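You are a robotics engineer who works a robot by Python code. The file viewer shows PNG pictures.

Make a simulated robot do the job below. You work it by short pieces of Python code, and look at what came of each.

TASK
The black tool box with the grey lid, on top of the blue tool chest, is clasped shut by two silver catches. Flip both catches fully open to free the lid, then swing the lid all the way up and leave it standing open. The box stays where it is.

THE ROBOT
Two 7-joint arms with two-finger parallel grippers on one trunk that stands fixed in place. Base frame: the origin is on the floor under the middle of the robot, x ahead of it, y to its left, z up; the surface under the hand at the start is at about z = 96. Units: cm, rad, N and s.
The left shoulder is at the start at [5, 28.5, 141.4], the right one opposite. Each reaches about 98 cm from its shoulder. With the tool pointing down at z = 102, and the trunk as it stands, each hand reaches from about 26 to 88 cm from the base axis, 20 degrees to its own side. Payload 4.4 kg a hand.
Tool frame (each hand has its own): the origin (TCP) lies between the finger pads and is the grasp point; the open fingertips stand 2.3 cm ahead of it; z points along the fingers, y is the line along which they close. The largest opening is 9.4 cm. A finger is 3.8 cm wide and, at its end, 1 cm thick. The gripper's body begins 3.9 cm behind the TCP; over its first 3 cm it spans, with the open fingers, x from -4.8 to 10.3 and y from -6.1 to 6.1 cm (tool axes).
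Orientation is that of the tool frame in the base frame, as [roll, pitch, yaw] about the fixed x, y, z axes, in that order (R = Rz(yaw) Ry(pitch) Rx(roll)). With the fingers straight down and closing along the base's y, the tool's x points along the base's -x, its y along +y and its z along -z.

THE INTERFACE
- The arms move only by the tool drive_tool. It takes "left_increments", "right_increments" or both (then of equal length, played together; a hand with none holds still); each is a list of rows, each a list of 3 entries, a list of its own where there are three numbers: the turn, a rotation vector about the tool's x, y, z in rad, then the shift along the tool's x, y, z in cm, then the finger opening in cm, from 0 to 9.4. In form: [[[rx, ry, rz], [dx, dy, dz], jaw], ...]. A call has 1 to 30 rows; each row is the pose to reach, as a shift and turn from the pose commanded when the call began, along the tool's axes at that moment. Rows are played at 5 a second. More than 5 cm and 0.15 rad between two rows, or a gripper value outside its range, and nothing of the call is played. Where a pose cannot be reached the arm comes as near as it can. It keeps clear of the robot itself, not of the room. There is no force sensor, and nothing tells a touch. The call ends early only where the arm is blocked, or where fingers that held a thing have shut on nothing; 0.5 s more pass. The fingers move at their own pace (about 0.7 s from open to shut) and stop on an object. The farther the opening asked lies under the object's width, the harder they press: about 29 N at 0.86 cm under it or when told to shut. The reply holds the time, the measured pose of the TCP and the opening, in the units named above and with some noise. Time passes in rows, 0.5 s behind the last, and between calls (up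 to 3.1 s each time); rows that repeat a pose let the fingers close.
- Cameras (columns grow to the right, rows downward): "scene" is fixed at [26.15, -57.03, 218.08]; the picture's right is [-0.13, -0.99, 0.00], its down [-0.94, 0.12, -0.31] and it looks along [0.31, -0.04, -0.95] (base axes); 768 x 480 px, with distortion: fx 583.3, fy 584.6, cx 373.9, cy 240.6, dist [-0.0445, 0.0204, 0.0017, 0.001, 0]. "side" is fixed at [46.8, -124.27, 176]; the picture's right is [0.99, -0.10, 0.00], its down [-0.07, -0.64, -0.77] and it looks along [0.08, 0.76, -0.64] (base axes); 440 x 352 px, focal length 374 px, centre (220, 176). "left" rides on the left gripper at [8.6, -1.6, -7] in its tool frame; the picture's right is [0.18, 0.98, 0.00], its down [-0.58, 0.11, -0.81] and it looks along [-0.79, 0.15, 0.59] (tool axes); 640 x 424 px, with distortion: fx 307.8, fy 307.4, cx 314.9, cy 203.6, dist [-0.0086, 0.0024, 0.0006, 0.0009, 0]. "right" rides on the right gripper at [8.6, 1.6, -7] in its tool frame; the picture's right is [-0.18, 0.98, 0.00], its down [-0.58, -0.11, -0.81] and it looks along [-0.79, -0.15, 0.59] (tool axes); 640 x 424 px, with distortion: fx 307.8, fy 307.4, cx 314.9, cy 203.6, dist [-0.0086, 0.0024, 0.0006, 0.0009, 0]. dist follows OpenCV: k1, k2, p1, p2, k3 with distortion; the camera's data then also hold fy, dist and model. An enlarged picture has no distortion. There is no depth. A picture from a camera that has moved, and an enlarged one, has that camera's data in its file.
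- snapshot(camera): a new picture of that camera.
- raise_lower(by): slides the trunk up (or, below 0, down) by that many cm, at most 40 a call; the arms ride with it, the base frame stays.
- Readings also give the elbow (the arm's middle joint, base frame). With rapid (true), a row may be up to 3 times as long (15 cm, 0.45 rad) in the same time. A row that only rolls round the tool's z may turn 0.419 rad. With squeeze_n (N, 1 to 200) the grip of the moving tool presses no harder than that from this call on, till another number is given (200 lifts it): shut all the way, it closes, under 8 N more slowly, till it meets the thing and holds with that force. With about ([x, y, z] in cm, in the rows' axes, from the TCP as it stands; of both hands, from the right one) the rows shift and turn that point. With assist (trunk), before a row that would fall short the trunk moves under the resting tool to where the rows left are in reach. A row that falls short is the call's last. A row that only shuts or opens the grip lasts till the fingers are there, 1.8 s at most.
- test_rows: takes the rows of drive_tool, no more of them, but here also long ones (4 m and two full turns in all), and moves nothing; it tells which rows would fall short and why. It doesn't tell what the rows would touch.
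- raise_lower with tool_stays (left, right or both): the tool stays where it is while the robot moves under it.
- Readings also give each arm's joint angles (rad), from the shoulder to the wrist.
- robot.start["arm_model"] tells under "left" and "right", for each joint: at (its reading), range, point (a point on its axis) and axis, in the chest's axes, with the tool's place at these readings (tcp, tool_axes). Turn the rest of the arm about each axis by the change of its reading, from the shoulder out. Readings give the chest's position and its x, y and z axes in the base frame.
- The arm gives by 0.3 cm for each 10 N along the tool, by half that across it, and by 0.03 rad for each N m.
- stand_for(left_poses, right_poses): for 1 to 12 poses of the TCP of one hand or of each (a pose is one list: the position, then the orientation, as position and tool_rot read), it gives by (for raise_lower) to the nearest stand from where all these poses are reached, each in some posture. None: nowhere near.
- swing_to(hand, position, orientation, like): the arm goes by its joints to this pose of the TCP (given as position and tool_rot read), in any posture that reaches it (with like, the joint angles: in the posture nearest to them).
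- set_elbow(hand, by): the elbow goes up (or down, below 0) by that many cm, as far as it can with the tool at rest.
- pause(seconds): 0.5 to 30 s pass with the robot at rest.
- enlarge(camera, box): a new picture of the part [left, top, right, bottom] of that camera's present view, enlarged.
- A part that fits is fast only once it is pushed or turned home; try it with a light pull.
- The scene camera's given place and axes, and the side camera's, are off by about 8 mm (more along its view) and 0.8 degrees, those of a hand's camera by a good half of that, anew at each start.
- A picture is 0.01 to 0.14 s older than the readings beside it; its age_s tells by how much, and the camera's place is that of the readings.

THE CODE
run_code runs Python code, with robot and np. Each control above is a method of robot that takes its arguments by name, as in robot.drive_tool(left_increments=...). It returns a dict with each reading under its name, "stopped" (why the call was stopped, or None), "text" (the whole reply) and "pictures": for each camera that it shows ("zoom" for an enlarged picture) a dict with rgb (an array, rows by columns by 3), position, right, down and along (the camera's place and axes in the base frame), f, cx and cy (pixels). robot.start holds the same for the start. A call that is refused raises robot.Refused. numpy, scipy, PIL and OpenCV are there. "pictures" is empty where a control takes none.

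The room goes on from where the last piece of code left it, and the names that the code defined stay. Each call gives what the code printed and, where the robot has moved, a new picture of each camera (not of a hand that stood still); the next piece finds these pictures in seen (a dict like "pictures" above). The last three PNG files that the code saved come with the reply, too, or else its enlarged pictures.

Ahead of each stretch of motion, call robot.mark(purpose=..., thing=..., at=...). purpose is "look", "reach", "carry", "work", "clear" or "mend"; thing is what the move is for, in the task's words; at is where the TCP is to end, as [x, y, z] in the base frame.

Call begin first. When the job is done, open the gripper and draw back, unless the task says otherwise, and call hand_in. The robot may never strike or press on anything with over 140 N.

Request:
begin()

```text
The code runs in /workdir/runs/start0.
t: 0.0
left_position: [42.91, -5.51, 154.09]
left_tool_rot: [-3.141, 0.0, 3.141]
left_grip_width: 9.4
left_joint angles: [2.135, 0.178, -1.473, 1.653, -0.995, 1.703, -1.599]
left_elbow: [40.14, 34.23, 163.81]
right_position: [34.45, -49.54, 148.43]
right_tool_rot: [3.142, 0.002, 3.141]
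right_grip_width: 9.36
right_joint angles: [0.475, 1.815, 0.049, 2.14, -1.079, 1.88, -2.548]
right_elbow: [2.16, -69.46, 151.32]
trunk travel left (down, up): [-49.3, 7.0]
chest position: [0.08, 0.05, 141.41]
chest axes: [[1.0, 0.0, 0.0], [0.0, 1.0, 0.0], [0.0, 0.0, 1.0]]
at 0 s; pictures: scene, right, left, side
```

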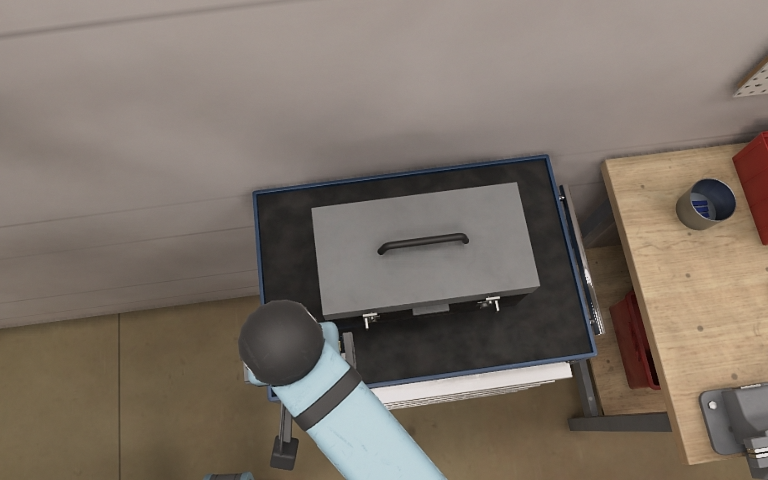

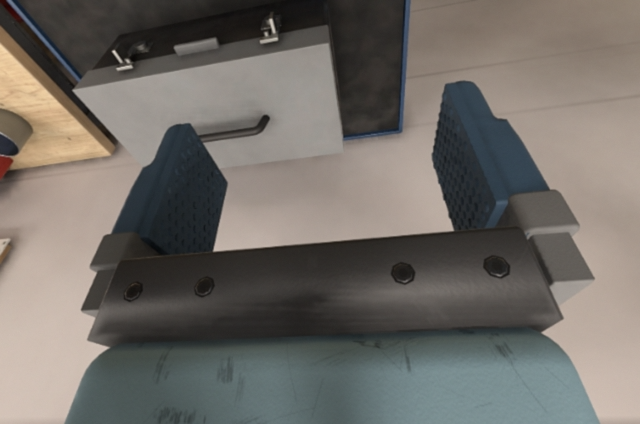

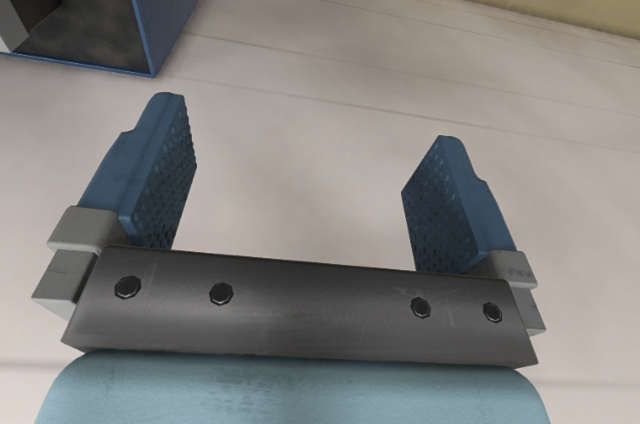

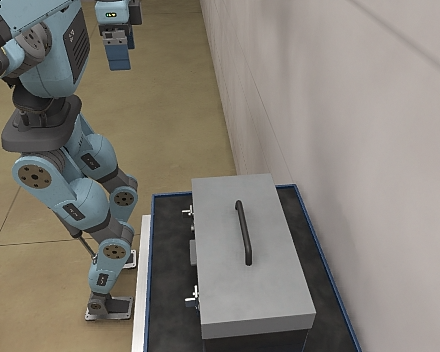

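```python
print(robot.start.keys())
print(robot.start['arm_model'])
from PIL import Image
a=robot.enlarge(camera='scene',box=[340,280,420,340]); Image.fromarray(a['pictures']['zoom']['rgb']).save('a.png')
b=robot.enlarge(camera='side',box=[160,270,230,326]); Image.fromarray(b['pictures']['zoom']['rgb']).save('b.png')
c=robot.enlarge(camera='right',box=[220,0,310,60]); Image.fromarray(c['pictures']['zoom']['rgb']).save('c.png')
for p in (a,b,c): print({k:v for k,v in p['pictures']['zoom'].items() if k!='rgb'},p['pictures']['zoom']['rgb'].shape)
```

```text
dict_keys(['stopped', 'text', 't', 'left_position', 'left_tool_rot', 'left_grip_width', 'left_joint angles', 'left_elbow', 'right_position', 'right_tool_rot', 'right_grip_width', 'right_joint angles', 'right_elbow', 'trunk travel left (down, up)', 'chest position', 'chest axes', 'pictures', 'arm_model'])
{'left': {'at': [2.13541, 0.1775, -1.47323, 1.65283, -0.99536, 1.70344, -1.5989], 'range': [[-1.15192, 2.96706], [-0.40143, 2.56563], [-2.56563, 2.56563], [0.03491, 2.51327], [-2.86234, 2.86234], [-2.00713, 2.00713], [-3.00197, 3.00197]], 'point': [[5.0, 20.94, 0.0], [5.0, 28.5, 0.0], [15.48, 30.73, 6.64], [40.12, 33.96, 22.47], [42.15, 21.47, 25.25], [42.91, -5.48, 28.85], [42.91, -5.48, 23.35]], 'axis': [[0.0, -1.0, 0.0], [-0.535, 0.0, 0.8448], [-0.8315, -0.1766, -0.5266], [0.547, -0.0958, -0.8316], [-0.0279, 0.9908, -0.1325], [0.9996, 0.0282, -0.0001], [0.0001, 0.0002, 1.0]], 'slides': [False, False, False, False, False, False, False], 'tcp': [42.91, -5.48, 12.65], 'tool_axes': [[-1.0, -0.0001, 0.0001], [-0.0001, 1.0, -0.0002], [-0.0001, -0.0002, -1.0]]}, 'right': {'at': [0.47525, 1.81532, 0.04922, 2.1403, -1.07914, 1.87937, -2.54801], 'range': [[-1.15192, 2.96706], [-0.40143, 2.56563], [-2.56563, 2.56563], [0.03491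, 2.51327], [-2.86234, 2.86234], [-2.00713, 2.00713], [-3.00197, 3.00197]], 'point': [[5.0, -20.94, 0.0], [5.0, -28.5, 0.0], [3.6, -40.73, 2.71], [2.08, -69.23, 10.04], [12.93, -64.02, 14.84], [34.4, -49.52, 23.12], [34.41, -49.52, 17.62]], 'axis': [[0.0, -1.0, 0.0], [-0.8892, 0.0, -0.4575], [-0.1108, -0.9702, 0.2153], [-0.4871, 0.2418, 0.8392], [0.7893, 0.5331, 0.3045], [-0.5595, 0.8289, -0.001], [0.0013, -0.0003, -1.0]], 'slides': [False, False, False, False, False, False, False], 'tcp': [34.42, -49.53, 6.92], 'tool_axes': [[-1.0, -0.0001, -0.0013], [-0.0001, 1.0, -0.0003], [0.0013, -0.0003, -1.0]]}}
{'position': array([ 26.15, -57.03, 218.08]), 'right': array([-0.1271, -0.9919,  0.    ]), 'down': array([-0.9419,  0.1207, -0.3134]), 'along': array([ 0.3109, -0.0398, -0.9496]), 'f': 4669.6, 'cx': 335.0, 'cy': -314.9, 'age_s': 0.083} (480, 768, 3)
{'position': array([  46.8 , -124.27,  176.  ]), 'right': array([ 0.9945, -0.1043,  0.    ]), 'down': array([-0.0668, -0.6366, -0.7683]), 'along': array([ 0.0802,  0.7641, -0.6401]), 'f': 2353.2, 'cx': 377.1, 'cy': -590.9, 'age_s': 0.072} (352, 440, 3)
{'position': array([ 25.82, -48.01, 155.18]), 'right': array([ 1.832e-01,  9.831e-01, -9.000e-04]), 'down': array([ 0.5801, -0.1074,  0.8075]), 'along': array([ 0.7937, -0.1485, -0.59  ]), 'f': 2134.7, 'cx': 668.5, 'cy': 1422.2, 'age_s': 0.069} (422, 640, 3)
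at 0 s; pictures: a.png, b.png, c.png
```

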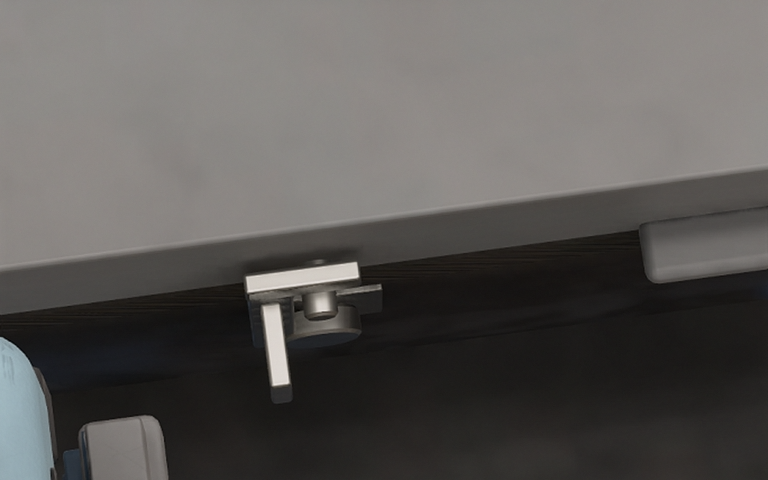

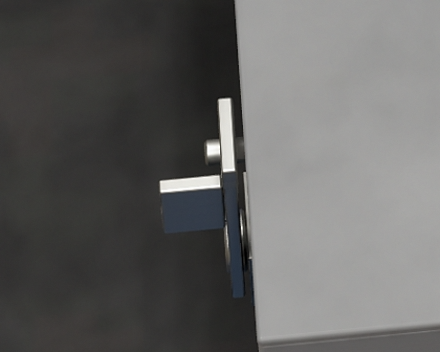

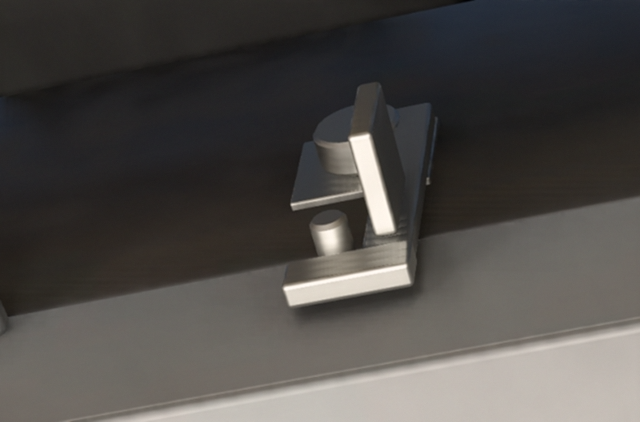

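```python
Z={}
def zoom(cam,box,name):
    r=robot.enlarge(camera=cam,box=box); p=r['pictures']['zoom']; Z[name]=p
    Image.fromarray(p['rgb']).save(name+'.png'); return p
Z['sL']=a['pictures']['zoom'];Z['dR']=b['pictures']['zoom'];Z['rL']=c['pictures']['zoom']
zoom('scene',[450,275,530,325],'sR')
zoom('side',[160,185,230,241],'dL')
zoom('right',[85,25,175,85],'rR')
```

```text
at 0 s; pictures: sR.png, dL.png, rR.png
```

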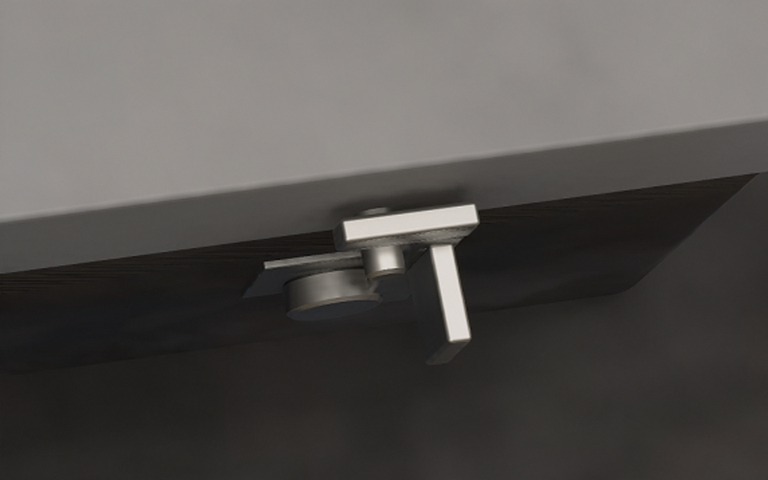

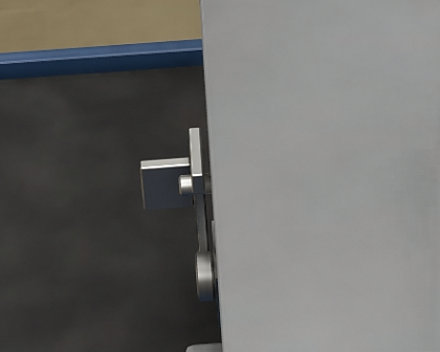

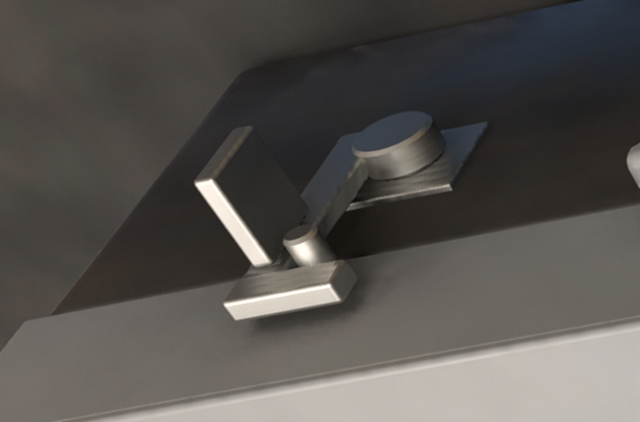

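```python
import cv2
from scipy.spatial.transform import Rotation as Rot
def ray(p,uv):
    u,v=uv
    if 'dist' in p and p['dist'] is not None:
        K=np.array([[p['f'],0,p['cx']],[0,p.get('fy',p['f']),p['cy']],[0,0,1.]])
        x,y=cv2.undistortPoints(np.array([[[u,v]]],float),K,np.array(p['dist'],float))[0,0]
    else: x=(u-p['cx'])/p['f']; y=(v-p['cy'])/p['f']
    d=x*np.array(p['right'])+y*np.array(p['down'])+np.array(p['along'])
    return np.array(p['position'],float),d/np.linalg.norm(d)
def tri(*obs):
    A=np.zeros((3,3));B=np.zeros(3);rs=[ray(p,uv) for p,uv in obs]
    for o,d in rs:
        M=np.eye(3)-np.outer(d,d);A+=M;B+=M@o
    X=np.linalg.solve(A,B)
    return X.round(2),[round(float(np.linalg.norm(np.cross(X-o,d))),2) for o,d in rs]
def proj(p,X):
    q=np.array(X,float)-np.array(p['position']);c=np.array([q@p['right'],q@p['down'],q@p['along']])
    if 'dist' in p and p['dist'] is not None:
        K=np.array([[p['f'],0,p['cx']],[0,p.get('fy',p['f']),p['cy']],[0,0,1.]])
        return cv2.projectPoints(c[None],np.zeros(3),np.zeros(3),K,np.array(p['dist'],float))[0][0,0]
    return np.array([p['cx']+p['f']*c[0]/c[2],p['cy']+p['f']*c[1]/c[2]])
S=robot.start['pictures']
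print({k:v for k,v in S['scene'].items() if k!='rgb'})
print('L bar front +y',tri((Z['sL'],(246,294)),(Z['rL'],(408,265)),(Z['dL'],(190,128))))
print('L bar front -y',tri((Z['sL'],(360,279)),(Z['rL'],(283,286)),(Z['dL'],(192,175))))
print('L tab tip +y',tri((Z['sL'],(270,386)),(Z['rL'],(368,135)),(Z['dL'],(141,161))))
print('L tab tip -y',tri((Z['sL'],(290,384)),(Z['rL'],(350,139)),(Z['dL'],(141,167))))
print('L tab tip -y low',tri((Z['sL'],(292,401)),(Z['rL'],(360,86)),(Z['dL'],(144,210))))
print('R bar front +y',tri((Z['sR'],(345,241)),(Z['rR'],(329,284)),(Z['dR'],(218,99))))
print('R bar front -y',tri((Z['sR'],(479,222)),(Z['rR'],(224,302)),(Z['dR'],(222,171))))
print('R tab tip +y',tri((Z['sR'],(450,342)),(Z['rR'],(213,180)),(Z['dR'],(160,181))))
print('R tab tip -y',tri((Z['sR'],(470,339)),(Z['rR'],(195,183)),(Z['dR'],(160,193))))
zoom('scene',[290,160,570,335],'sAll')
zoom('side',[130,160,370,352],'dAll')
zoom('right',[60,0,380,200],'rAll')
```

```text
{'position': array([ 26.15, -57.03, 218.08]), 'right': array([-0.1271, -0.9919,  0.    ]), 'down': array([-0.9419,  0.1207, -0.3134]), 'along': array([ 0.3109, -0.0398, -0.9496]), 'f': 583.3, 'cx': 373.9, 'cy': 240.6, 'fy': 584.6, 'dist': array([-0.0445,  0.0204,  0.0017,  0.001 ,  0.    ]), 'model': 'radial', 'age_s': 0.083}
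L bar front +y (array([ 46.31, -57.29, 110.69]), [0.57, 0.66, 0.29])
L bar front -y (array([ 46.28, -59.94, 110.72]), [0.62, 0.7, 0.3])
L tab tip +y (array([ 44.3 , -57.61, 109.42]), [0.59, 0.67, 0.26])
L tab tip -y (array([ 44.28, -58.02, 109.48]), [0.61, 0.68, 0.28])
L tab tip -y low (array([ 44.27, -58.04, 107.08]), [0.63, 0.68, 0.26])
R bar front +y (array([ 46.27, -80.53, 110.72]), [0.77, 0.79, 0.3])
R bar front -y (array([ 46.27, -83.16, 110.71]), [0.83, 0.83, 0.32])
R tab tip +y (array([ 44.27, -82.45, 109.39]), [0.79, 0.8, 0.3])
R tab tip -y (array([ 44.27, -82.87, 109.39]), [0.8, 0.8, 0.3])
at 0 s; pictures: sAll.png, dAll.png, rAll.png
```

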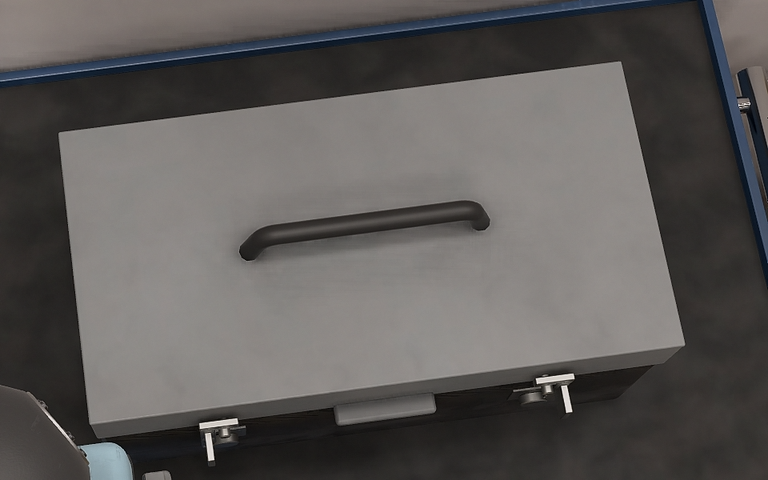

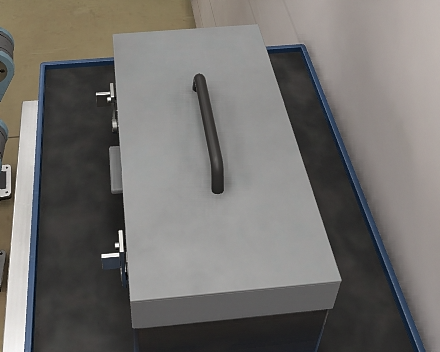

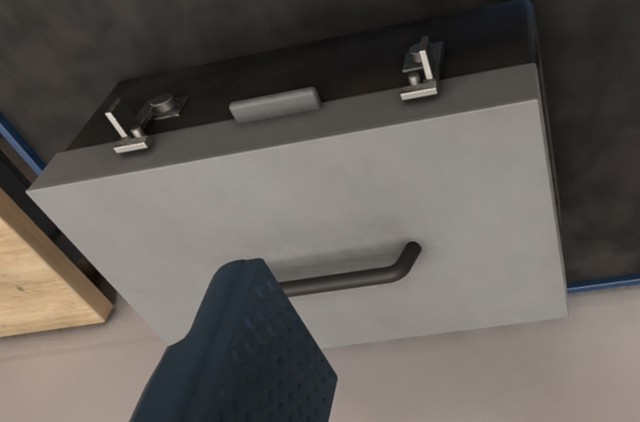

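```python
print('lid FL',tri((Z['sAll'],(90,425)),(Z['rAll'],(539,99)),(Z['dAll'],(113,34))))
print('lid FR',tri((Z['sAll'],(684,345)),(Z['rAll'],(27,191)),(Z['dAll'],(131,302))))
print('lid BL',tri((Z['sAll'],(59,132)),(Z['rAll'],(567,317)),(Z['dAll'],(258,25))))
print('lid BR',tri((Z['sAll'],(621,62)),(Z['dAll'],(340,280))))
print('lid FR low',tri((Z['sAll'],(666,363)),(Z['rAll'],(57,153)),(Z['dAll'],(133,328))))
print('handle L base',tri((Z['sAll'],(248,253)),(Z['rAll'],(413,247)),(Z['dAll'],(198,89))))
print('handle R base',tri((Z['sAll'],(481,223)),(Z['dAll'],(218,190))))
print('box FR bottom',tri((Z['sAll'],(621,395)),(Z['rAll'],(121,81))))
print('chest BL',tri((S['scene'],(253,192)),(S['side'],(296,184)),(S['right'],(402,132)),(S['left'],(155,77))))
print('chest FL',tri((S['scene'],(270,400)),(S['side'],(152,194))))
zoom('side',[270,290,340,346],'dBR')
zoom('right',[160,20,240,73],'rLip')
zoom('side',[170,230,220,270],'dLip')
```

```text
lid FL (array([ 47.1 , -50.08, 113.28]), [0.52, 0.62, 0.3])
lid FR (array([ 47.1 , -90.33, 113.19]), [0.84, 0.83, 0.32])
lid BL (array([ 68.06, -50.22, 113.18]), [0.54, 0.63, 0.33])
lid BR (array([ 67.93, -90.38, 114.41]), [0.41, 0.41])
lid FR low (array([ 47.08, -90.34, 107.95]), [0.9, 0.89, 0.38])
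handle L base (array([ 57.53, -62.22, 113.21]), [0.53, 0.68, 0.33])
handle R base (array([ 57.64, -78.49, 114.24]), [0.2, 0.2])
box FR bottom (array([ 48.43, -92.15,  91.05]), [0.63, 0.63])
chest BL (array([ 80.56, -36.1 ,  95.87]), [0.64, 0.64, 0.47, 0.6])
chest FL (array([ 34.9 , -37.2 ,  97.68]), [0.09, 0.09])
at 0 s; pictures: dBR.png, rLip.png, dLip.png
```

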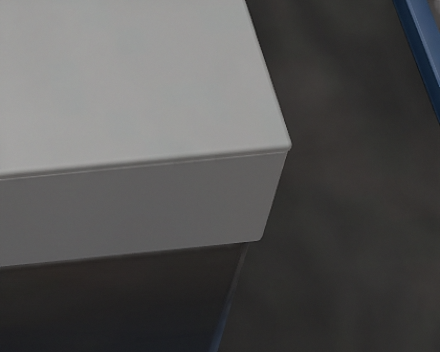

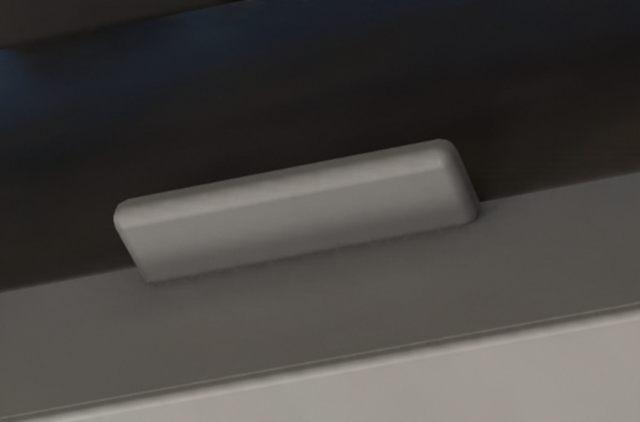

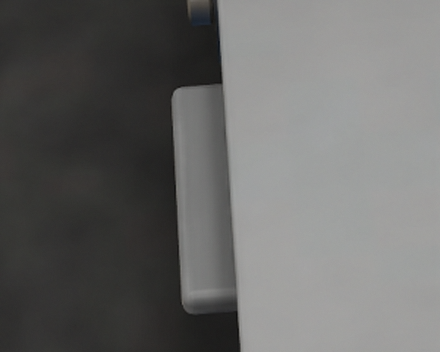

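```python
zoom('side',[70,0,170,80],'dH')
zoom('right',[80,105,305,255],'rF1')
zoom('right',[370,70,610,230],'rF2')
```

```text
at 0 s; pictures: dH.png, rF1.png, rF2.png
```

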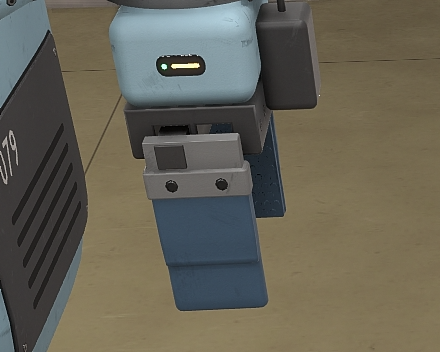

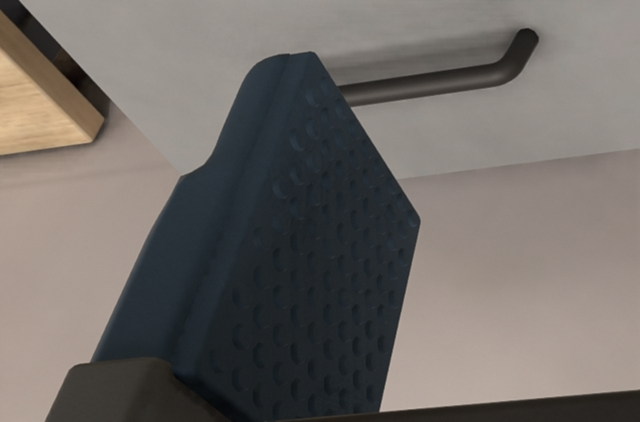

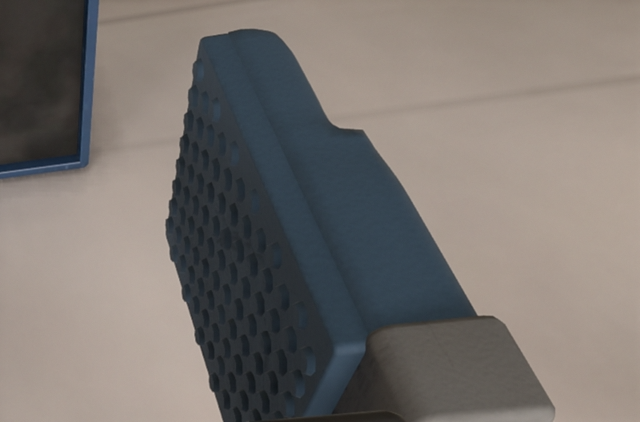

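```python
from scipy.optimize import least_squares
def pose(r,h='right'): return np.array(r[h+'_position'],float),Rot.from_euler('xyz',r[h+'_tool_rot']).as_matrix()
P0,R0=pose(robot.start)
for n,pts in (('rF1',[(1.9,-4.68,2.3),(-1.9,-4.68,2.3)]),('rF2',[(1.9,4.68,2.3),(-1.9,4.68,2.3)]),('dH',[(1.9,-5.68,2.3),(-1.9,-5.68,2.3),(-1.9,4.68,2.3)])):
    print(n,[proj(Z[n],P0+R0@np.array(q)).round(0) for q in pts])
for n in Z:
    Z[n]['cam']={'s':'scene','d':'side','r':'right'}[n[0]]
for n in S: Z[n]=dict(S[n],cam=n)
OBS={
'Lbar+':[('sL',(246,294)),('rL',(408,265)),('dL',(190,128))],
'Lbar-':[('sL',(360,279)),('rL',(283,286)),('dL',(192,175))],
'Ltab+':[('sL',(270,386)),('rL',(368,135)),('dL',(141,161))],
'Ltab-':[('sL',(290,384)),('rL',(350,139)),('dL',(141,167))],
'Ltab-low':[('sL',(292,401)),('rL',(360,86)),('dL',(144,210))],
'Rbar+':[('sR',(345,241)),('rR',(329,284)),('dR',(218,99))],
'Rbar-':[('sR',(479,222)),('rR',(224,302)),('dR',(222,171))],
'Rtab+':[('sR',(450,342)),('rR',(213,180)),('dR',(160,181))],
'Rtab-':[('sR',(470,339)),('rR',(195,183)),('dR',(160,193))],
'Rtab-low':[('sR',(447,363)),('rR',(235,128)),('dR',(164,233))],
'Rpin':[('sR',(386,277)),('rR',(300,234))],
'Lpin':[('sL',(320,315)),('rL',(328,218)),('dL',(180,186))],
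'Rpiv':[('sR',(334,308)),('rR',(392,132)),('dR',(226,243))],
'Lpiv':[('sL',(322,337)),('rL',(356,125)),('dL',(198,277))],
'FL':[('sAll',(90,425)),('rAll',(539,99)),('dAll',(113,34))],
'FR':[('sAll',(684,345)),('rAll',(27,191)),('dAll',(131,302))],
'BL':[('sAll',(59,132)),('rAll',(567,317)),('dAll',(258,25))],
'BR':[('sAll',(621,62)),('dBR',(291,148))],
'FRlow':[('sAll',(666,363)),('rAll',(57,153)),('dAll',(133,328))],
'hL':[('sAll',(248,253)),('rAll',(413,247)),('dAll',(198,89))],
'hR':[('sAll',(481,223)),('dAll',(218,190))],
'lip+':[('sL',(648,272)),('rLip',(447,152)),('dLip',(175,90))],
'chBL':[('scene',(253,192)),('side',(296,184)),('right',(402,132)),('left',(155,77))],
'chFL':[('scene',(270,400)),('side',(152,194))],
}
KN=[('rF1',(315,53),P0+R0@[1.8,-4.68,2.25]),('rF1',(420,220),P0+R0@[-1.8,-4.68,2.25]),('rF2',(201,39),P0+R0@[1.8,4.68,2.25]),('rF2',(165,236),P0+R0@[-1.8,4.68,2.25]),
('dH',(176,311),P0+R0@[1.9,-5.5,2.3]),('dH',(269,307),P0+R0@[-1.9,-5.5,2.3]),('dH',(286,216),P0+R0@[-1.9,4.68,2.3])]
CAMS=['scene','side','right','left']
def corr(p,d):
    M=np.array([p['right'],p['down'],p['along']],float).T
    M2=M@Rot.from_rotvec(d[3:]).as_matrix()
    q=dict(p);q['position']=np.array(p['position'])+M@d[:3];q['right'],q['down'],q['along']=M2.T;return q
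def ba():
    global D,X
    names=list(OBS);X0=np.array([tri(*[(Z[n],uv) for n,uv in OBS[k]])[0] for k in names])
    def e(n,uv,Xw,D):
        p=corr(Z[n],D[CAMS.index(Z[n]['cam'])]);dist=np.linalg.norm(Xw-p['position'])
        sig=np.hypot(1.5,0.04*p['f']/dist)
        return (proj(p,Xw)-uv)/sig
    def f(v):
        D=v[:24].reshape(4,6);Xs=v[24:].reshape(-1,3);r=[]
        for i in range(4):
            s=1 if i<2 else .55
            r+=list(D[i,:3]/(np.array([.5,.5,.9])*s))+list(D[i,3:]/(0.009*s))
        for k,Xw in zip(names,Xs):
            for n,uv in OBS[k]: r+=list(e(n,uv,Xw,D))
        for n,uv,Xw in KN: r+=list(e(n,uv,Xw,D)/2)
        return np.array(r)
    s=least_squares(f,np.r_[np.zeros(24),X0.ravel()],loss='soft_l1')
    D=s.x[:24].reshape(4,6);X=dict(zip(names,s.x[24:].reshape(-1,3)))
    print('cost',s.cost);print(D.round(3))
    for k in names: print(k,X[k].round(2),[round(float(np.linalg.norm(e(n,uv,X[k],D))),1) for n,uv in OBS[k]])
    print([e(n,uv,Xw,D).round(1) for n,uv,Xw in KN])
ba()
def C(p): return corr(p,D[CAMS.index(p['cam'])])
def hit(p,uv,ax,val):
    o,d=ray(C(p),uv);return (o+d*(val-o[ax])/d[ax]).round(2)
```

```text
rF1 [array([304.,  75.]), array([419., 247.])]
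rF2 [array([202.,  58.]), array([166., 260.])]
dH [array([162., 307.]), array([252., 303.]), array([271., 213.])]
cost 10.883920334015642
[[ 0.056  0.13   0.339 -0.009 -0.002  0.006]
 [-0.25  -0.027 -0.032  0.001 -0.005  0.   ]
 [-0.047  0.413 -0.18  -0.001  0.002 -0.005]
 [-0.088  0.055 -0.072 -0.001 -0.002 -0.001]]
Lbar+ [ 45.69 -57.21 111.27] [0.6, 0.2, 0.3]
Lbar- [ 45.66 -59.84 111.27] [0.3, 0.2, 0.5]
Ltab+ [ 43.69 -57.54 110.  ] [0.8, 0.5, 0.2]
Ltab- [ 43.68 -57.94 110.03] [0.4, 0.3, 0.0]
Ltab-low [ 43.67 -57.95 107.64] [0.4, 0.5, 0.4]
Rbar+ [ 45.68 -80.3  111.23] [0.4, 0.2, 0.2]
Rbar- [ 45.68 -82.92 111.2 ] [0.8, 0.6, 0.4]
Rtab+ [ 43.7  -82.22 109.9 ] [0.4, 0.4, 0.1]
Rtab- [ 43.69 -82.63 109.9 ] [0.2, 0.2, 0.2]
Rtab-low [ 43.66 -82.63 107.59] [0.2, 0.1, 0.1]
Rpin [ 45.17 -81.26 109.76] [0.5, 0.4]
Lpin [ 45.19 -58.87 109.76] [0.7, 0.4, 0.2]
Rpiv [ 45.58 -81.29 104.42] [0.2, 0.2, 0.1]
Lpiv [ 45.6  -58.91 104.49] [0.2, 0.1, 0.1]
FL [ 46.45 -50.07 113.87] [0.5, 0.5, 0.2]
FR [ 46.52 -90.04 113.67] [0.1, 0.1, 0.1]
BL [ 67.2  -50.2  113.82] [0.5, 0.8, 0.1]
BR [ 67.25 -90.08 113.74] [0.4, 0.2]
FRlow [ 46.49 -90.06 108.46] [0.9, 0.5, 0.6]
hL [ 56.77 -62.08 113.83] [0.6, 0.6, 0.6]
hR [ 56.77 -78.09 113.88] [0.5, 0.8]
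lip+ [ 45.17 -66.64 109.22] [2.3, 0.5, 0.5]
chBL [ 79.7  -36.18  96.55] [0.4, 0.8, 0.3, 0.5]
chFL [ 34.   -36.72  97.57] [0.1, 0.2]
[array([-0.1,  0.1]), array([ 0.1, -0.1]), array([-0.6,  0.6]), array([ 0.1, -0.4]), array([ 1.1, -0.8]), array([-1.1, -0.9]), array([-0.9,  0.6])]
at 0 s; pictures: none, as the robot has not moved
```

```python
from scipy.spatial.transform import Slerp
def Rt(pitch,side=1):
    p=np.radians(pitch);z=np.array([np.cos(p),0,-np.sin(p)]);x=np.array([0,side,0.]);return np.array([x,np.cross(z,x),z]).T
CMD=[P0.copy(),R0.copy(),9.4]
def rows(path,base=None):
    P,R=(base or CMD)[:2]
    return [[Rot.from_matrix(R.T@r).as_rotvec().tolist(),(R.T@(np.array(p)-P)).tolist(),float(j)] for p,r,j in path]
def seg(a,b,n,ease=True):
    sl=Slerp([0,1],Rot.from_matrix([a[1],b[1]]));out=[]
    for i in range(1,n+1):
        t=i/n
        if ease: t=0.5*t+0.5*(3*t*t-2*t**3)
        out.append((np.array(a[0])*(1-t)+np.array(b[0])*t,sl(min(t,1)).as_matrix(),a[2]*(1-t)+b[2]*t))
    return out
def tip(t,R,j): return (np.array(t,float)-2.3*R[:,2],R,j)
def go(path):
    global last
    r=robot.drive_tool(right_increments=rows(path));last=r
    P,R=pose(r)
    if r['stopped']: print('STOPPED',r['text']);CMD[:]=[P,R,path[-1][2]]
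    else: CMD[:]=[np.array(path[-1][0]),path[-1][1],path[-1][2]]
    print('t',r['t'],'tcp',P,'err',(P-path[-1][0]).round(2),'roterr',Rot.from_matrix(R@path[-1][1].T).as_rotvec().round(3),'jaw',r['right_grip_width'],'q',r['right_joint angles'],'elbow',r['right_elbow'])
    return r
H=np.array([67.3,-69.5,108.5])
def Ry(d): return Rot.from_euler('y',d,degrees=True).as_matrix()
for side in (1,-1):
    R=Rt(15,side)
    path=[tip([41.5,-60.6,109],R,0),tip([44.8,-60.6,109],R,0),tip([44.8,-56,103],R,0),tip([41.5,-58,106],R,0),tip([41.5,-79.6,109],R,0),tip([44.8,-79.6,109],R,0),tip([44.8,-84.5,103],R,0),tip([41.5,-82,106],R,0),tip([42,-69.5,109],Rt(0,side),3)]
    for th in (0,20,40,60,80,100,110): path.append(tip(H+Ry(th)@[-21.1,0,0.5],Rt(th*0.75,side),2))
    print(side,robot.test_rows(right_increments=rows(path))['text'])
for i in range(3):
    r=robot.snapshot(camera='side');print(r['text'])
```

```text
1 every row is in reach
-1 right hand would fall short: row 1, 2, 3, 4, 5, 6, 7, 8, 9, 10, 11, 12, 15, 16 (row 1: joint 5, 7 at its end (1 is at the shoulder); short by 12.3 cm and 0.593 rad; another posture of the arm reaches the last pose; with assist the robot looks for a place from which the rows are in reach)
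taken
taken
taken
at 0 s; pictures: scene, side
```

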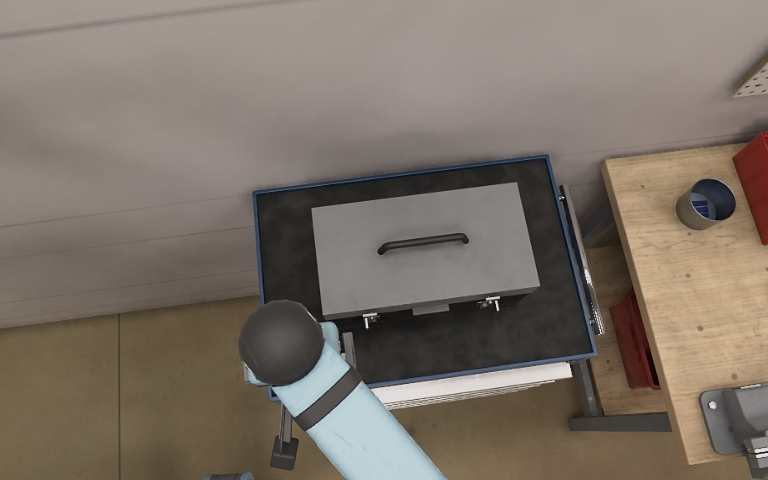

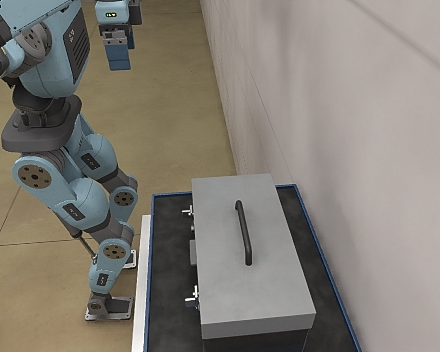

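```python
R15=Rt(15)
goal=tip([41.3,-60.6,109.3],R15,0)
path=seg(CMD,goal,19)
print(robot.test_rows(right_increments=rows(path))['text'])
robot.mark(purpose='reach',thing='left silver catch',at=goal[0].tolist())
r=go(path);print(r['text'])
```

```text
every row is in reach
t 4.3 tcp [ 39.18 -60.46 109.83] err [ 0.1   0.14 -0.07] roterr [-0.005  0.002  0.   ] jaw 0.0 q [1.126, 1.785, -2.018, 2.051, -1.267, -0.649, -2.061] elbow [-1.81, -69.81, 143.82]
t: 4.3
left_position: [42.92, -5.53, 154.08]
left_tool_rot: [-3.141, 0.0, 3.141]
left_grip_width: 9.4
left_joint angles: [2.135, 0.178, -1.473, 1.653, -0.995, 1.703, -1.599]
left_elbow: [40.14, 34.23, 163.81]
right_position: [39.18, -60.46, 109.83]
right_tool_rot: [1.835, 0.005, 1.571]
right_grip_width: 0.0
right_joint angles: [1.126, 1.785, -2.018, 2.051, -1.267, -0.649, -2.061]
right_elbow: [-1.81, -69.81, 143.82]
right joints allow a turn about the tool's z of: [5.236, -0.873]
trunk travel left (down, up): [-49.3, 7.0]
chest position: [0.09, 0.04, 141.39]
chest axes: [[1.0, 0.0, -0.0001], [0.0, 1.0, 0.0001], [0.0001, -0.0001, 1.0]]
at 4 s; pictures: scene, right, side
```

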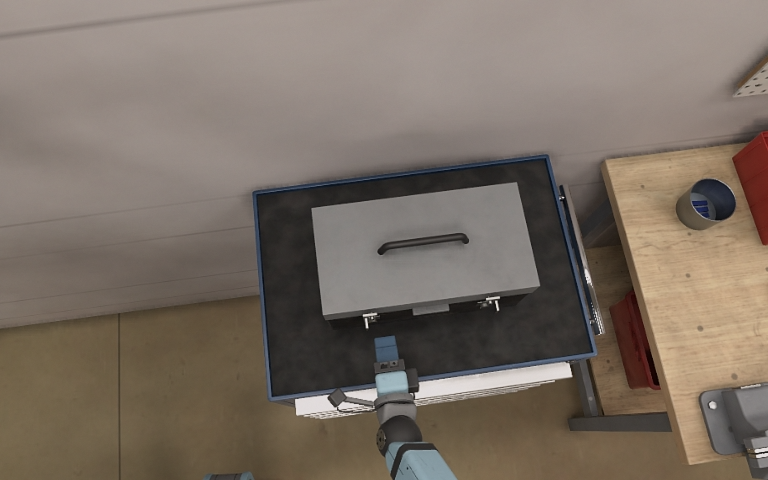

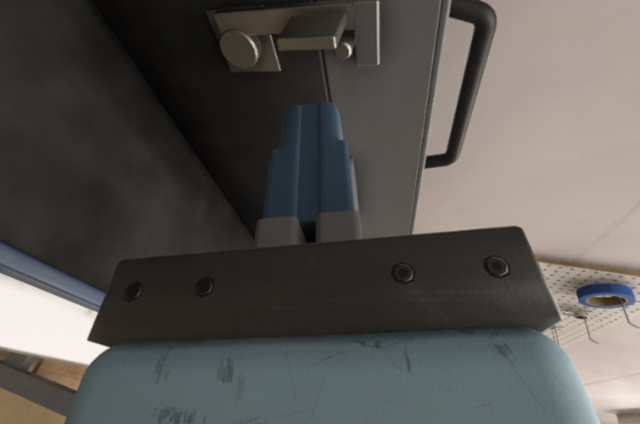

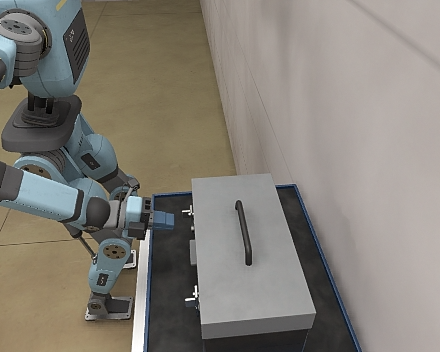

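```python
def zoom(cam,box,name):
    r=robot.enlarge(camera=cam,box=box); p=dict(r['pictures']['zoom'],cam=cam); Z[name]=p
    Image.fromarray(p['rgb']).save(name+'.png'); return p
P1,R1=pose(last)
zoom('scene',[340,303,420,353],'s1')
zoom('side',[145,192,205,240],'d1')
zoom('right',[190,0,415,150],'r1')
for n in ('s1','d1','r1'):
    print(n,[proj(C(Z[n]),P1+R1@np.array(q)).round(0) for q in [(1.85,0,2.3),(-1.85,0,2.3),(1.85,.6,2.3),(-1.85,.6,2.3)]])
    print({k:proj(C(Z[n]),X[k]).round(0).tolist() for k in X if k[0]=='L'})
```

```text
s1 [array([321., 359.]), array([511., 333.]), array([320., 347.]), array([510., 321.])]
{'Lbar+': [218.0, 131.0], 'Lbar-': [354.0, 115.0], 'Ltab+': [250.0, 243.0], 'Ltab-': [270.0, 240.0], 'Ltab-low': [273.0, 260.0], 'Lpin': [308.0, 159.0], 'Lpiv': [309.0, 185.0]}
d1 [array([209., 180.]), array([209., 261.]), array([212., 167.]), array([213., 248.])]
{'Lbar+': [331.0, 98.0], 'Lbar-': [333.0, 153.0], 'Ltab+': [275.0, 136.0], 'Ltab-': [274.0, 144.0], 'Ltab-low': [279.0, 193.0], 'Lpin': [320.0, 166.0], 'Lpiv': [341.0, 272.0]}
r1 [array([333., 272.]), array([379., 465.]), array([379., 265.]), array([415., 461.])]
{'Lbar+': [540.0, -9.0], 'Lbar-': [541.0, 175.0], 'Ltab+': [420.0, 95.0], 'Ltab-': [426.0, 126.0], 'Ltab-low': [264.0, 134.0], 'Lpin': [437.0, 135.0], 'Lpiv': [148.0, 136.0]}
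at 4 s; pictures: s1.png, d1.png, r1.png
```

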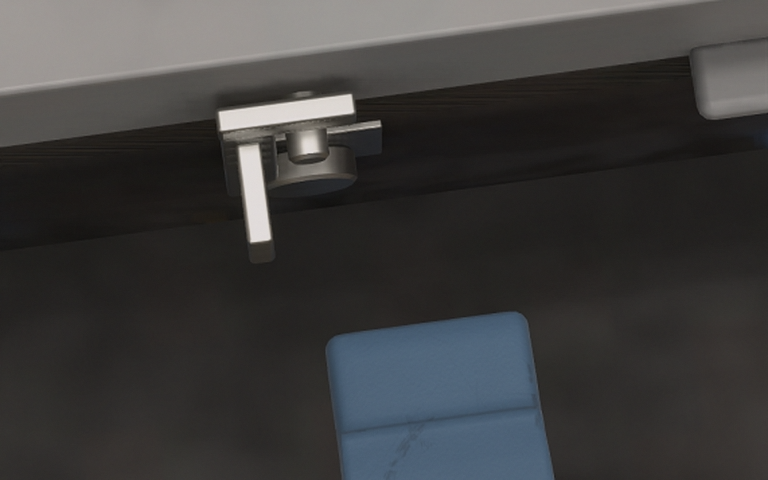

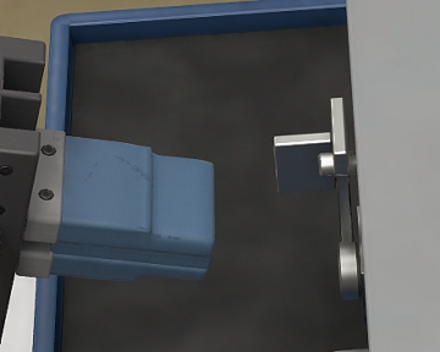

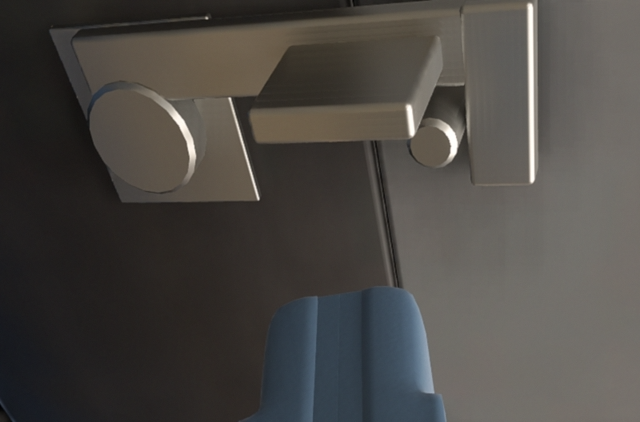

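```python
OBS['Lbar+'].append(('r1',(531,3)));OBS['Lbar-'].append(('r1',(533,184)));OBS['Ltab+'].append(('r1',(410,103)));OBS['Ltab-'].append(('r1',(414,137)));OBS['Ltab-low'].append(('r1',(254,143)));OBS['Lpin'].append(('r1',(430,145)));OBS['Lpiv'].append(('r1',(139,140)))
KN+=[('s1',(325,338),P1+R1@[1.9,.7,2.3]),('s1',(526,310),P1+R1@[-1.9,.7,2.3]),('d1',(214,161),P1+R1@[1.9,.7,2.3]),('r1',(339,294),P1+R1@[1.8,0,2.25])]
ba()
```

```text
cost 17.12815408125082
[[ 0.077  0.15   0.287 -0.01  -0.002  0.007]
 [-0.225 -0.052 -0.032  0.    -0.006  0.002]
 [-0.082  0.384 -0.267  0.001  0.003 -0.005]
 [-0.068  0.028 -0.076 -0.    -0.002 -0.001]]
Lbar+ [ 45.57 -57.18 111.17] [0.6, 0.4, 0.5, 0.4]
Lbar- [ 45.54 -59.81 111.17] [0.1, 0.3, 0.6, 0.2]
Ltab+ [ 43.58 -57.48 109.88] [0.8, 0.8, 0.3, 0.2]
Ltab- [ 43.57 -57.91 109.89] [0.2, 0.5, 0.4, 0.5]
Ltab-low [ 43.55 -57.91 107.52] [0.3, 0.5, 0.3, 0.1]
Rbar+ [ 45.57 -80.28 111.12] [0.4, 0.3, 0.2]
Rbar- [ 45.57 -82.9  111.1 ] [0.8, 0.6, 0.3]
Rtab+ [ 43.58 -82.2  109.79] [0.4, 0.4, 0.1]
Rtab- [ 43.57 -82.61 109.8 ] [0.2, 0.2, 0.2]
Rtab-low [ 43.54 -82.61 107.47] [0.2, 0.1, 0.1]
Rpin [ 45.05 -81.23 109.66] [0.5, 0.4]
Lpin [ 45.06 -58.84 109.67] [0.9, 0.4, 0.2, 0.4]
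Rpiv [ 45.46 -81.26 104.29] [0.3, 0.1, 0.2]
Lpiv [ 45.49 -58.85 104.35] [0.4, 0.4, 0.2, 0.8]
FL [ 46.35 -50.01 113.75] [0.5, 0.4, 0.3]
FR [ 46.41 -90.03 113.56] [0.1, 0.0, 0.1]
BL [ 67.13 -50.15 113.67] [0.5, 0.7, 0.1]
BR [ 67.16 -90.08 113.6 ] [0.4, 0.2]
FRlow [ 46.37 -90.05 108.33] [0.9, 0.5, 0.5]
hL [ 56.67 -62.05 113.7 ] [0.6, 0.6, 0.6]
hR [ 56.67 -78.07 113.75] [0.5, 0.8]
lip+ [ 45.05 -66.6  109.11] [2.4, 0.6, 0.5]
chBL [ 79.62 -36.1   96.42] [0.4, 0.6, 0.2, 0.3]
chFL [ 33.86 -36.63  97.43] [0.1, 0.2]
[array([1.2, 1.9]), array([1. , 1.3]), array([-1.1,  2.7]), array([-0.4,  1. ]), array([ 1.4, -0.9]), array([-0.8, -1.1]), array([-0.6,  0.3]), array([-2.6, -0.1]), array([-4.7,  0.4]), array([0.9, 0.9]), array([-1.1, -3. ])]
at 4 s; pictures: none, as the robot has not moved
```

```python
PIV={1:np.array([-58.85,104.35]),-1:np.array([-81.25,104.3])}
def push(s,th,v=4.6):
    t=np.radians(th);u=0.95
    if th>90: v=3.2
    o=u*np.cos(t)+v*np.sin(t);w=v*np.cos(t)-u*np.sin(t)
    rc=0.3  # rounded finger edge
    if th<=90: o+=-rc*np.cos(t)-(1.9-rc); w+=rc*np.sin(t)+(0.85-rc)
    else: o=2.9+ (o-3.2); w+=0.85
    x=np.interp(th,[30,60],[44.55,44.95])
    return tip([x,PIV[s][0]+s*o,PIV[s][1]+w],R15,0)
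for th in range(0,140,10): print(th,(push(1,th)[0]+2.3*R15[:,2]).round(2))
a=tip([44.55,-60.5,109.4],R15,0)
path=seg(CMD,a,4)+[push(1,th) for th in range(0,61,6)]
robot.mark(purpose='work',thing='left silver catch',at=path[-1][0].tolist())
go(path)
zoom('scene',[325,298,405,348],'s2');zoom('right',[190,0,415,150],'r2')
```

```text
0 [ 44.55 -59.8  109.5 ]
10 [ 44.55 -59.01 109.32]
20 [ 44.55 -58.27 109.  ]
30 [ 44.55 -57.59 108.56]
40 [ 44.68 -57.   108.01]
50 [ 44.82 -56.51 107.36]
60 [ 44.95 -56.14 106.64]
70 [ 44.95 -55.91 105.86]
80 [ 44.95 -55.81 105.06]
90 [ 44.95 -55.85 104.25]
100 [ 44.95 -56.16 103.71]
110 [ 44.95 -56.47 103.21]
120 [ 44.95 -56.85 102.78]
130 [ 44.95 -57.31 102.42]
t 7.7 tcp [ 42.63 -55.99 107.32] err [-0.1   0.15  0.09] roterr [ 0.003  0.001 -0.002] jaw 0.0 q [1.086, 1.628, -2.005, 2.044, -1.101, -0.752, -2.208] elbow [3.96, -70.49, 140.82]
at 8 s; pictures: scene, right, side, s2.png, r2.png
```

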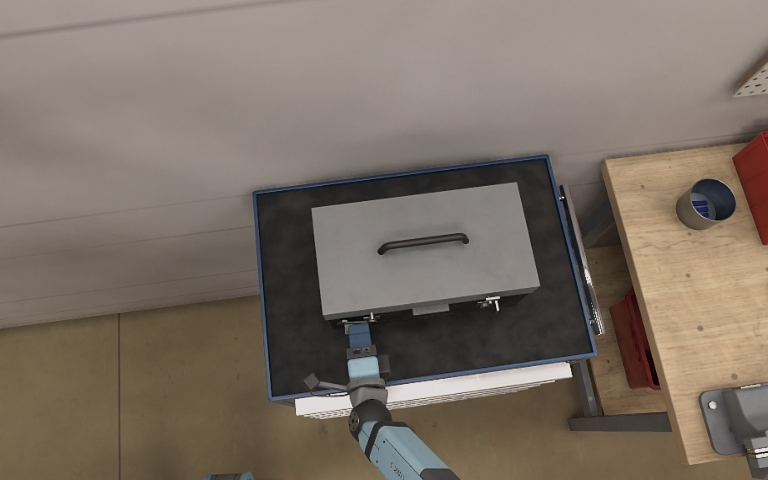

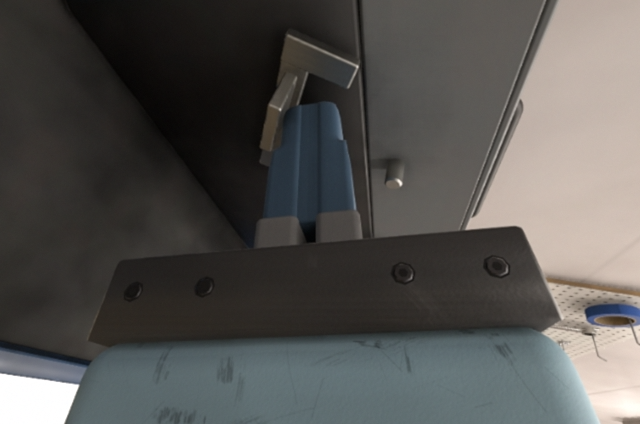

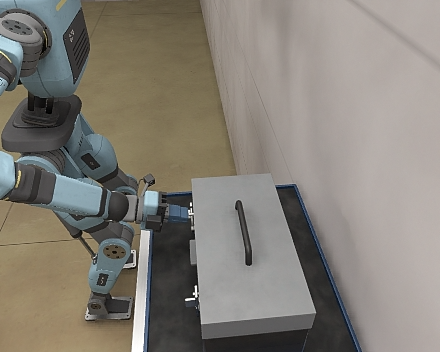

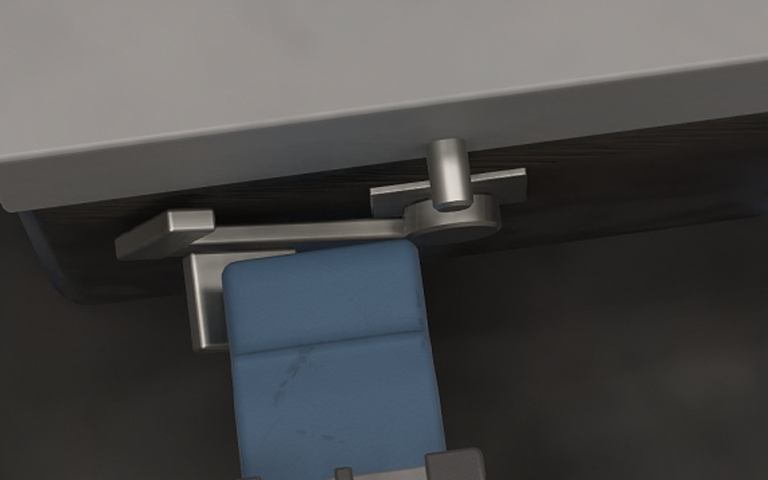

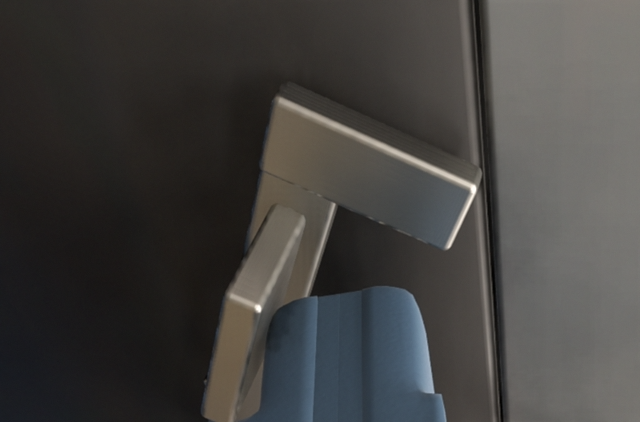

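```python
def hang(n,a,b,s=1):
    A=hit(Z[n],a,0,45.56);B=hit(Z[n],b,0,45.56);d=A-B
    print(A,B,'angle',round(np.degrees(np.arctan2(-d[2],s*d[1])),1),'by place',round(np.degrees(np.arctan2(s*(A[1]-PIV[s][0]),A[2]-PIV[s][1])-np.arctan2(1.66,6.82)),1))
hang('r2',(277,97),(475,187))
path=[push(1,th) for th in (66,72,78)]
robot.mark(purpose='work',thing='left silver catch',at=path[-1][0].tolist())
go(path)
zoom('right',[190,0,415,150],'r3')
```

```text
[ 45.56 -52.23 105.95] [ 45.56 -53.46 108.27] angle 62.1 by place 62.7
t 8.7 tcp [ 42.66 -55.75 106.3 ] err [-0.07  0.07  0.48] roterr [ 0.007 -0.014 -0.001] jaw 0.0 q [1.068, 1.599, -2.016, 2.021, -1.126, -0.794, -2.176] elbow [5.01, -70.67, 140.27]
at 9 s; pictures: scene, right, side, r3.png
```

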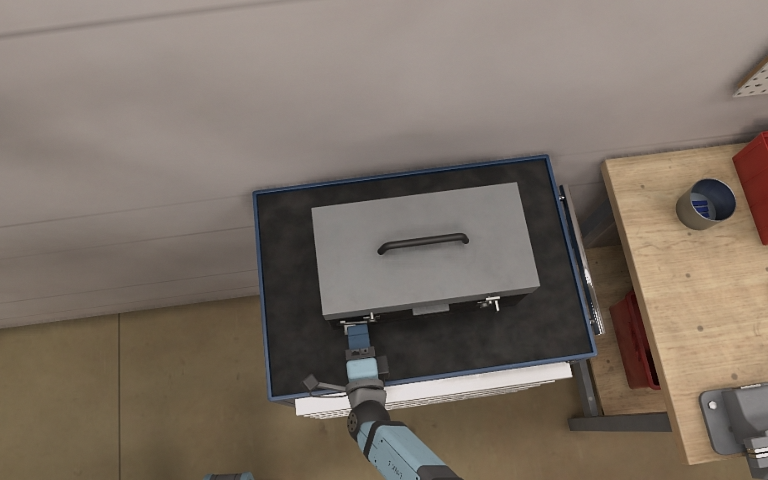

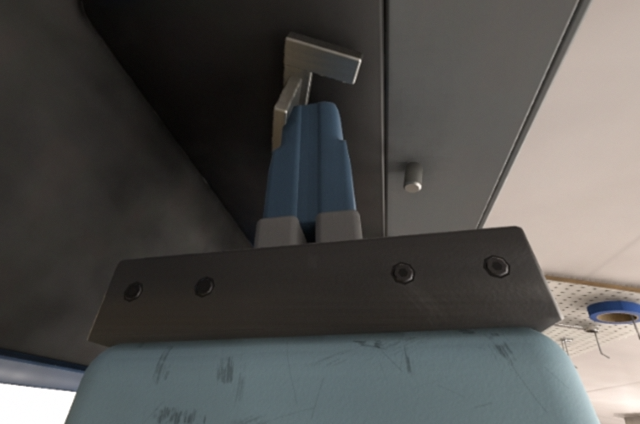

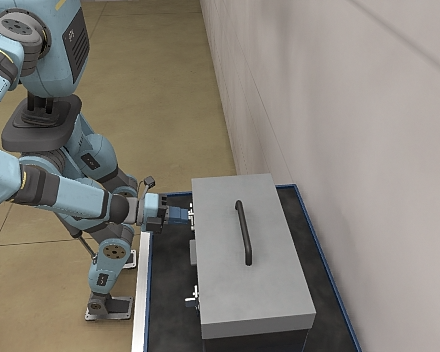

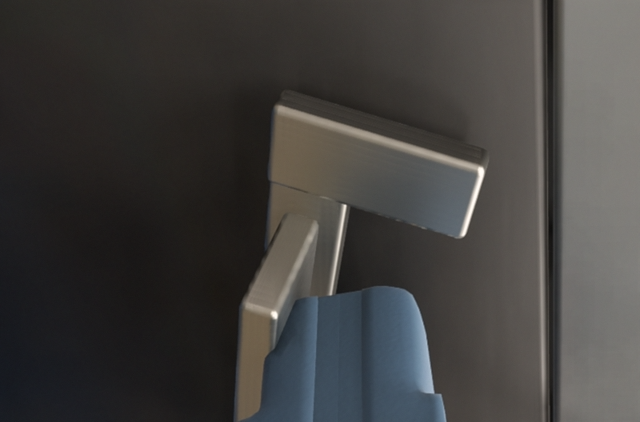

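```python
hang('r3',(275,105),(482,168))
zoom('scene',[325,298,405,348],'s3');zoom('side',[160,190,220,238],'d3')
print(proj(C(Z['s3']),X['Lpin']),proj(C(Z['s3']),X['FL']))
```

```text
[ 45.56 -51.95 105.19] [ 45.56 -52.86 107.63] angle 69.5 by place 69.4
[453.61037553 207.21573436] [-23.19655065 163.93817659]
at 9 s; pictures: s3.png, d3.png
```

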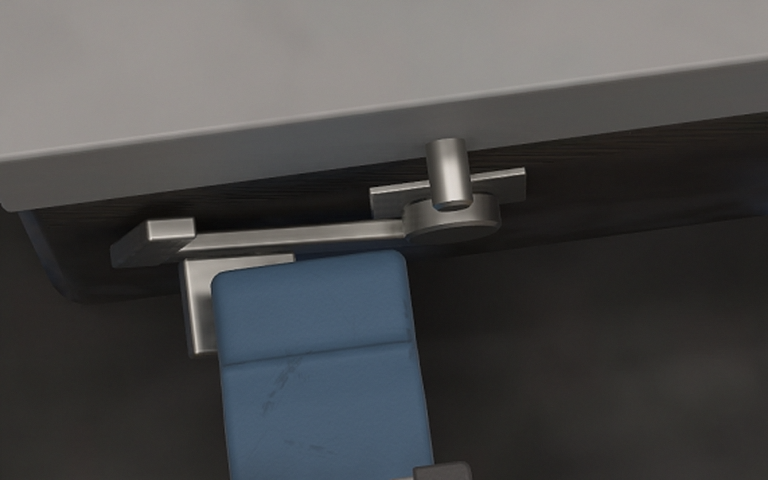

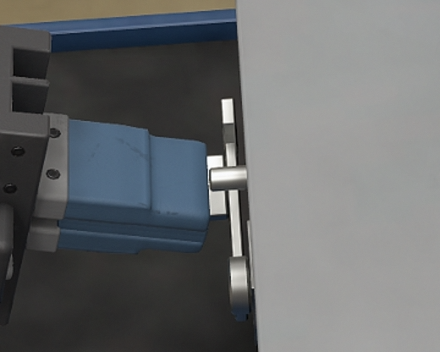

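```python
from scipy.interpolate import PchipInterpolator
def curve(keys,ts,n):
    # keys: [x,y,z of fingertip, pitch, jaw]
    f=PchipInterpolator(ts,np.array(keys,float));out=[]
    for t in np.linspace(ts[0],ts[-1],n+1)[1:]:
        k=f(t);out.append(tip(k[:3],Rt(k[3]),float(np.clip(k[4],0,9.4))))
    return out
def now(): 
    z=CMD[1][:,2];return list(CMD[0]+2.3*z)+[np.degrees(np.arctan2(-z[2],z[0])),CMD[2]]
path=curve([now(),[44.2,-56.6,107.0,15,0],[43.0,-60.5,108.2,15,0],[43.0,-74.5,109.2,15,0],[43.9,-77.6,109.4,15,0],[44.55,-78.6,109.4,15,0]],[0,2,4,9,11,13],13)
robot.mark(purpose='reach',thing='right silver catch',at=path[-1][0].tolist())
go(path)
zoom('scene',[445,282,525,332],'s4');zoom('side',[160,270,220,318],'d4')
```

```text
t 11.7 tcp [ 42.29 -78.71 109.85] err [-0.04 -0.11 -0.15] roterr [ 0.     0.002 -0.001] jaw 0.0 q [1.068, 1.735, -1.892, 1.566, -1.873, -0.585, -1.274] elbow [0.29, -70.45, 143.23]
at 12 s; pictures: scene, right, side, s4.png, d4.png
```

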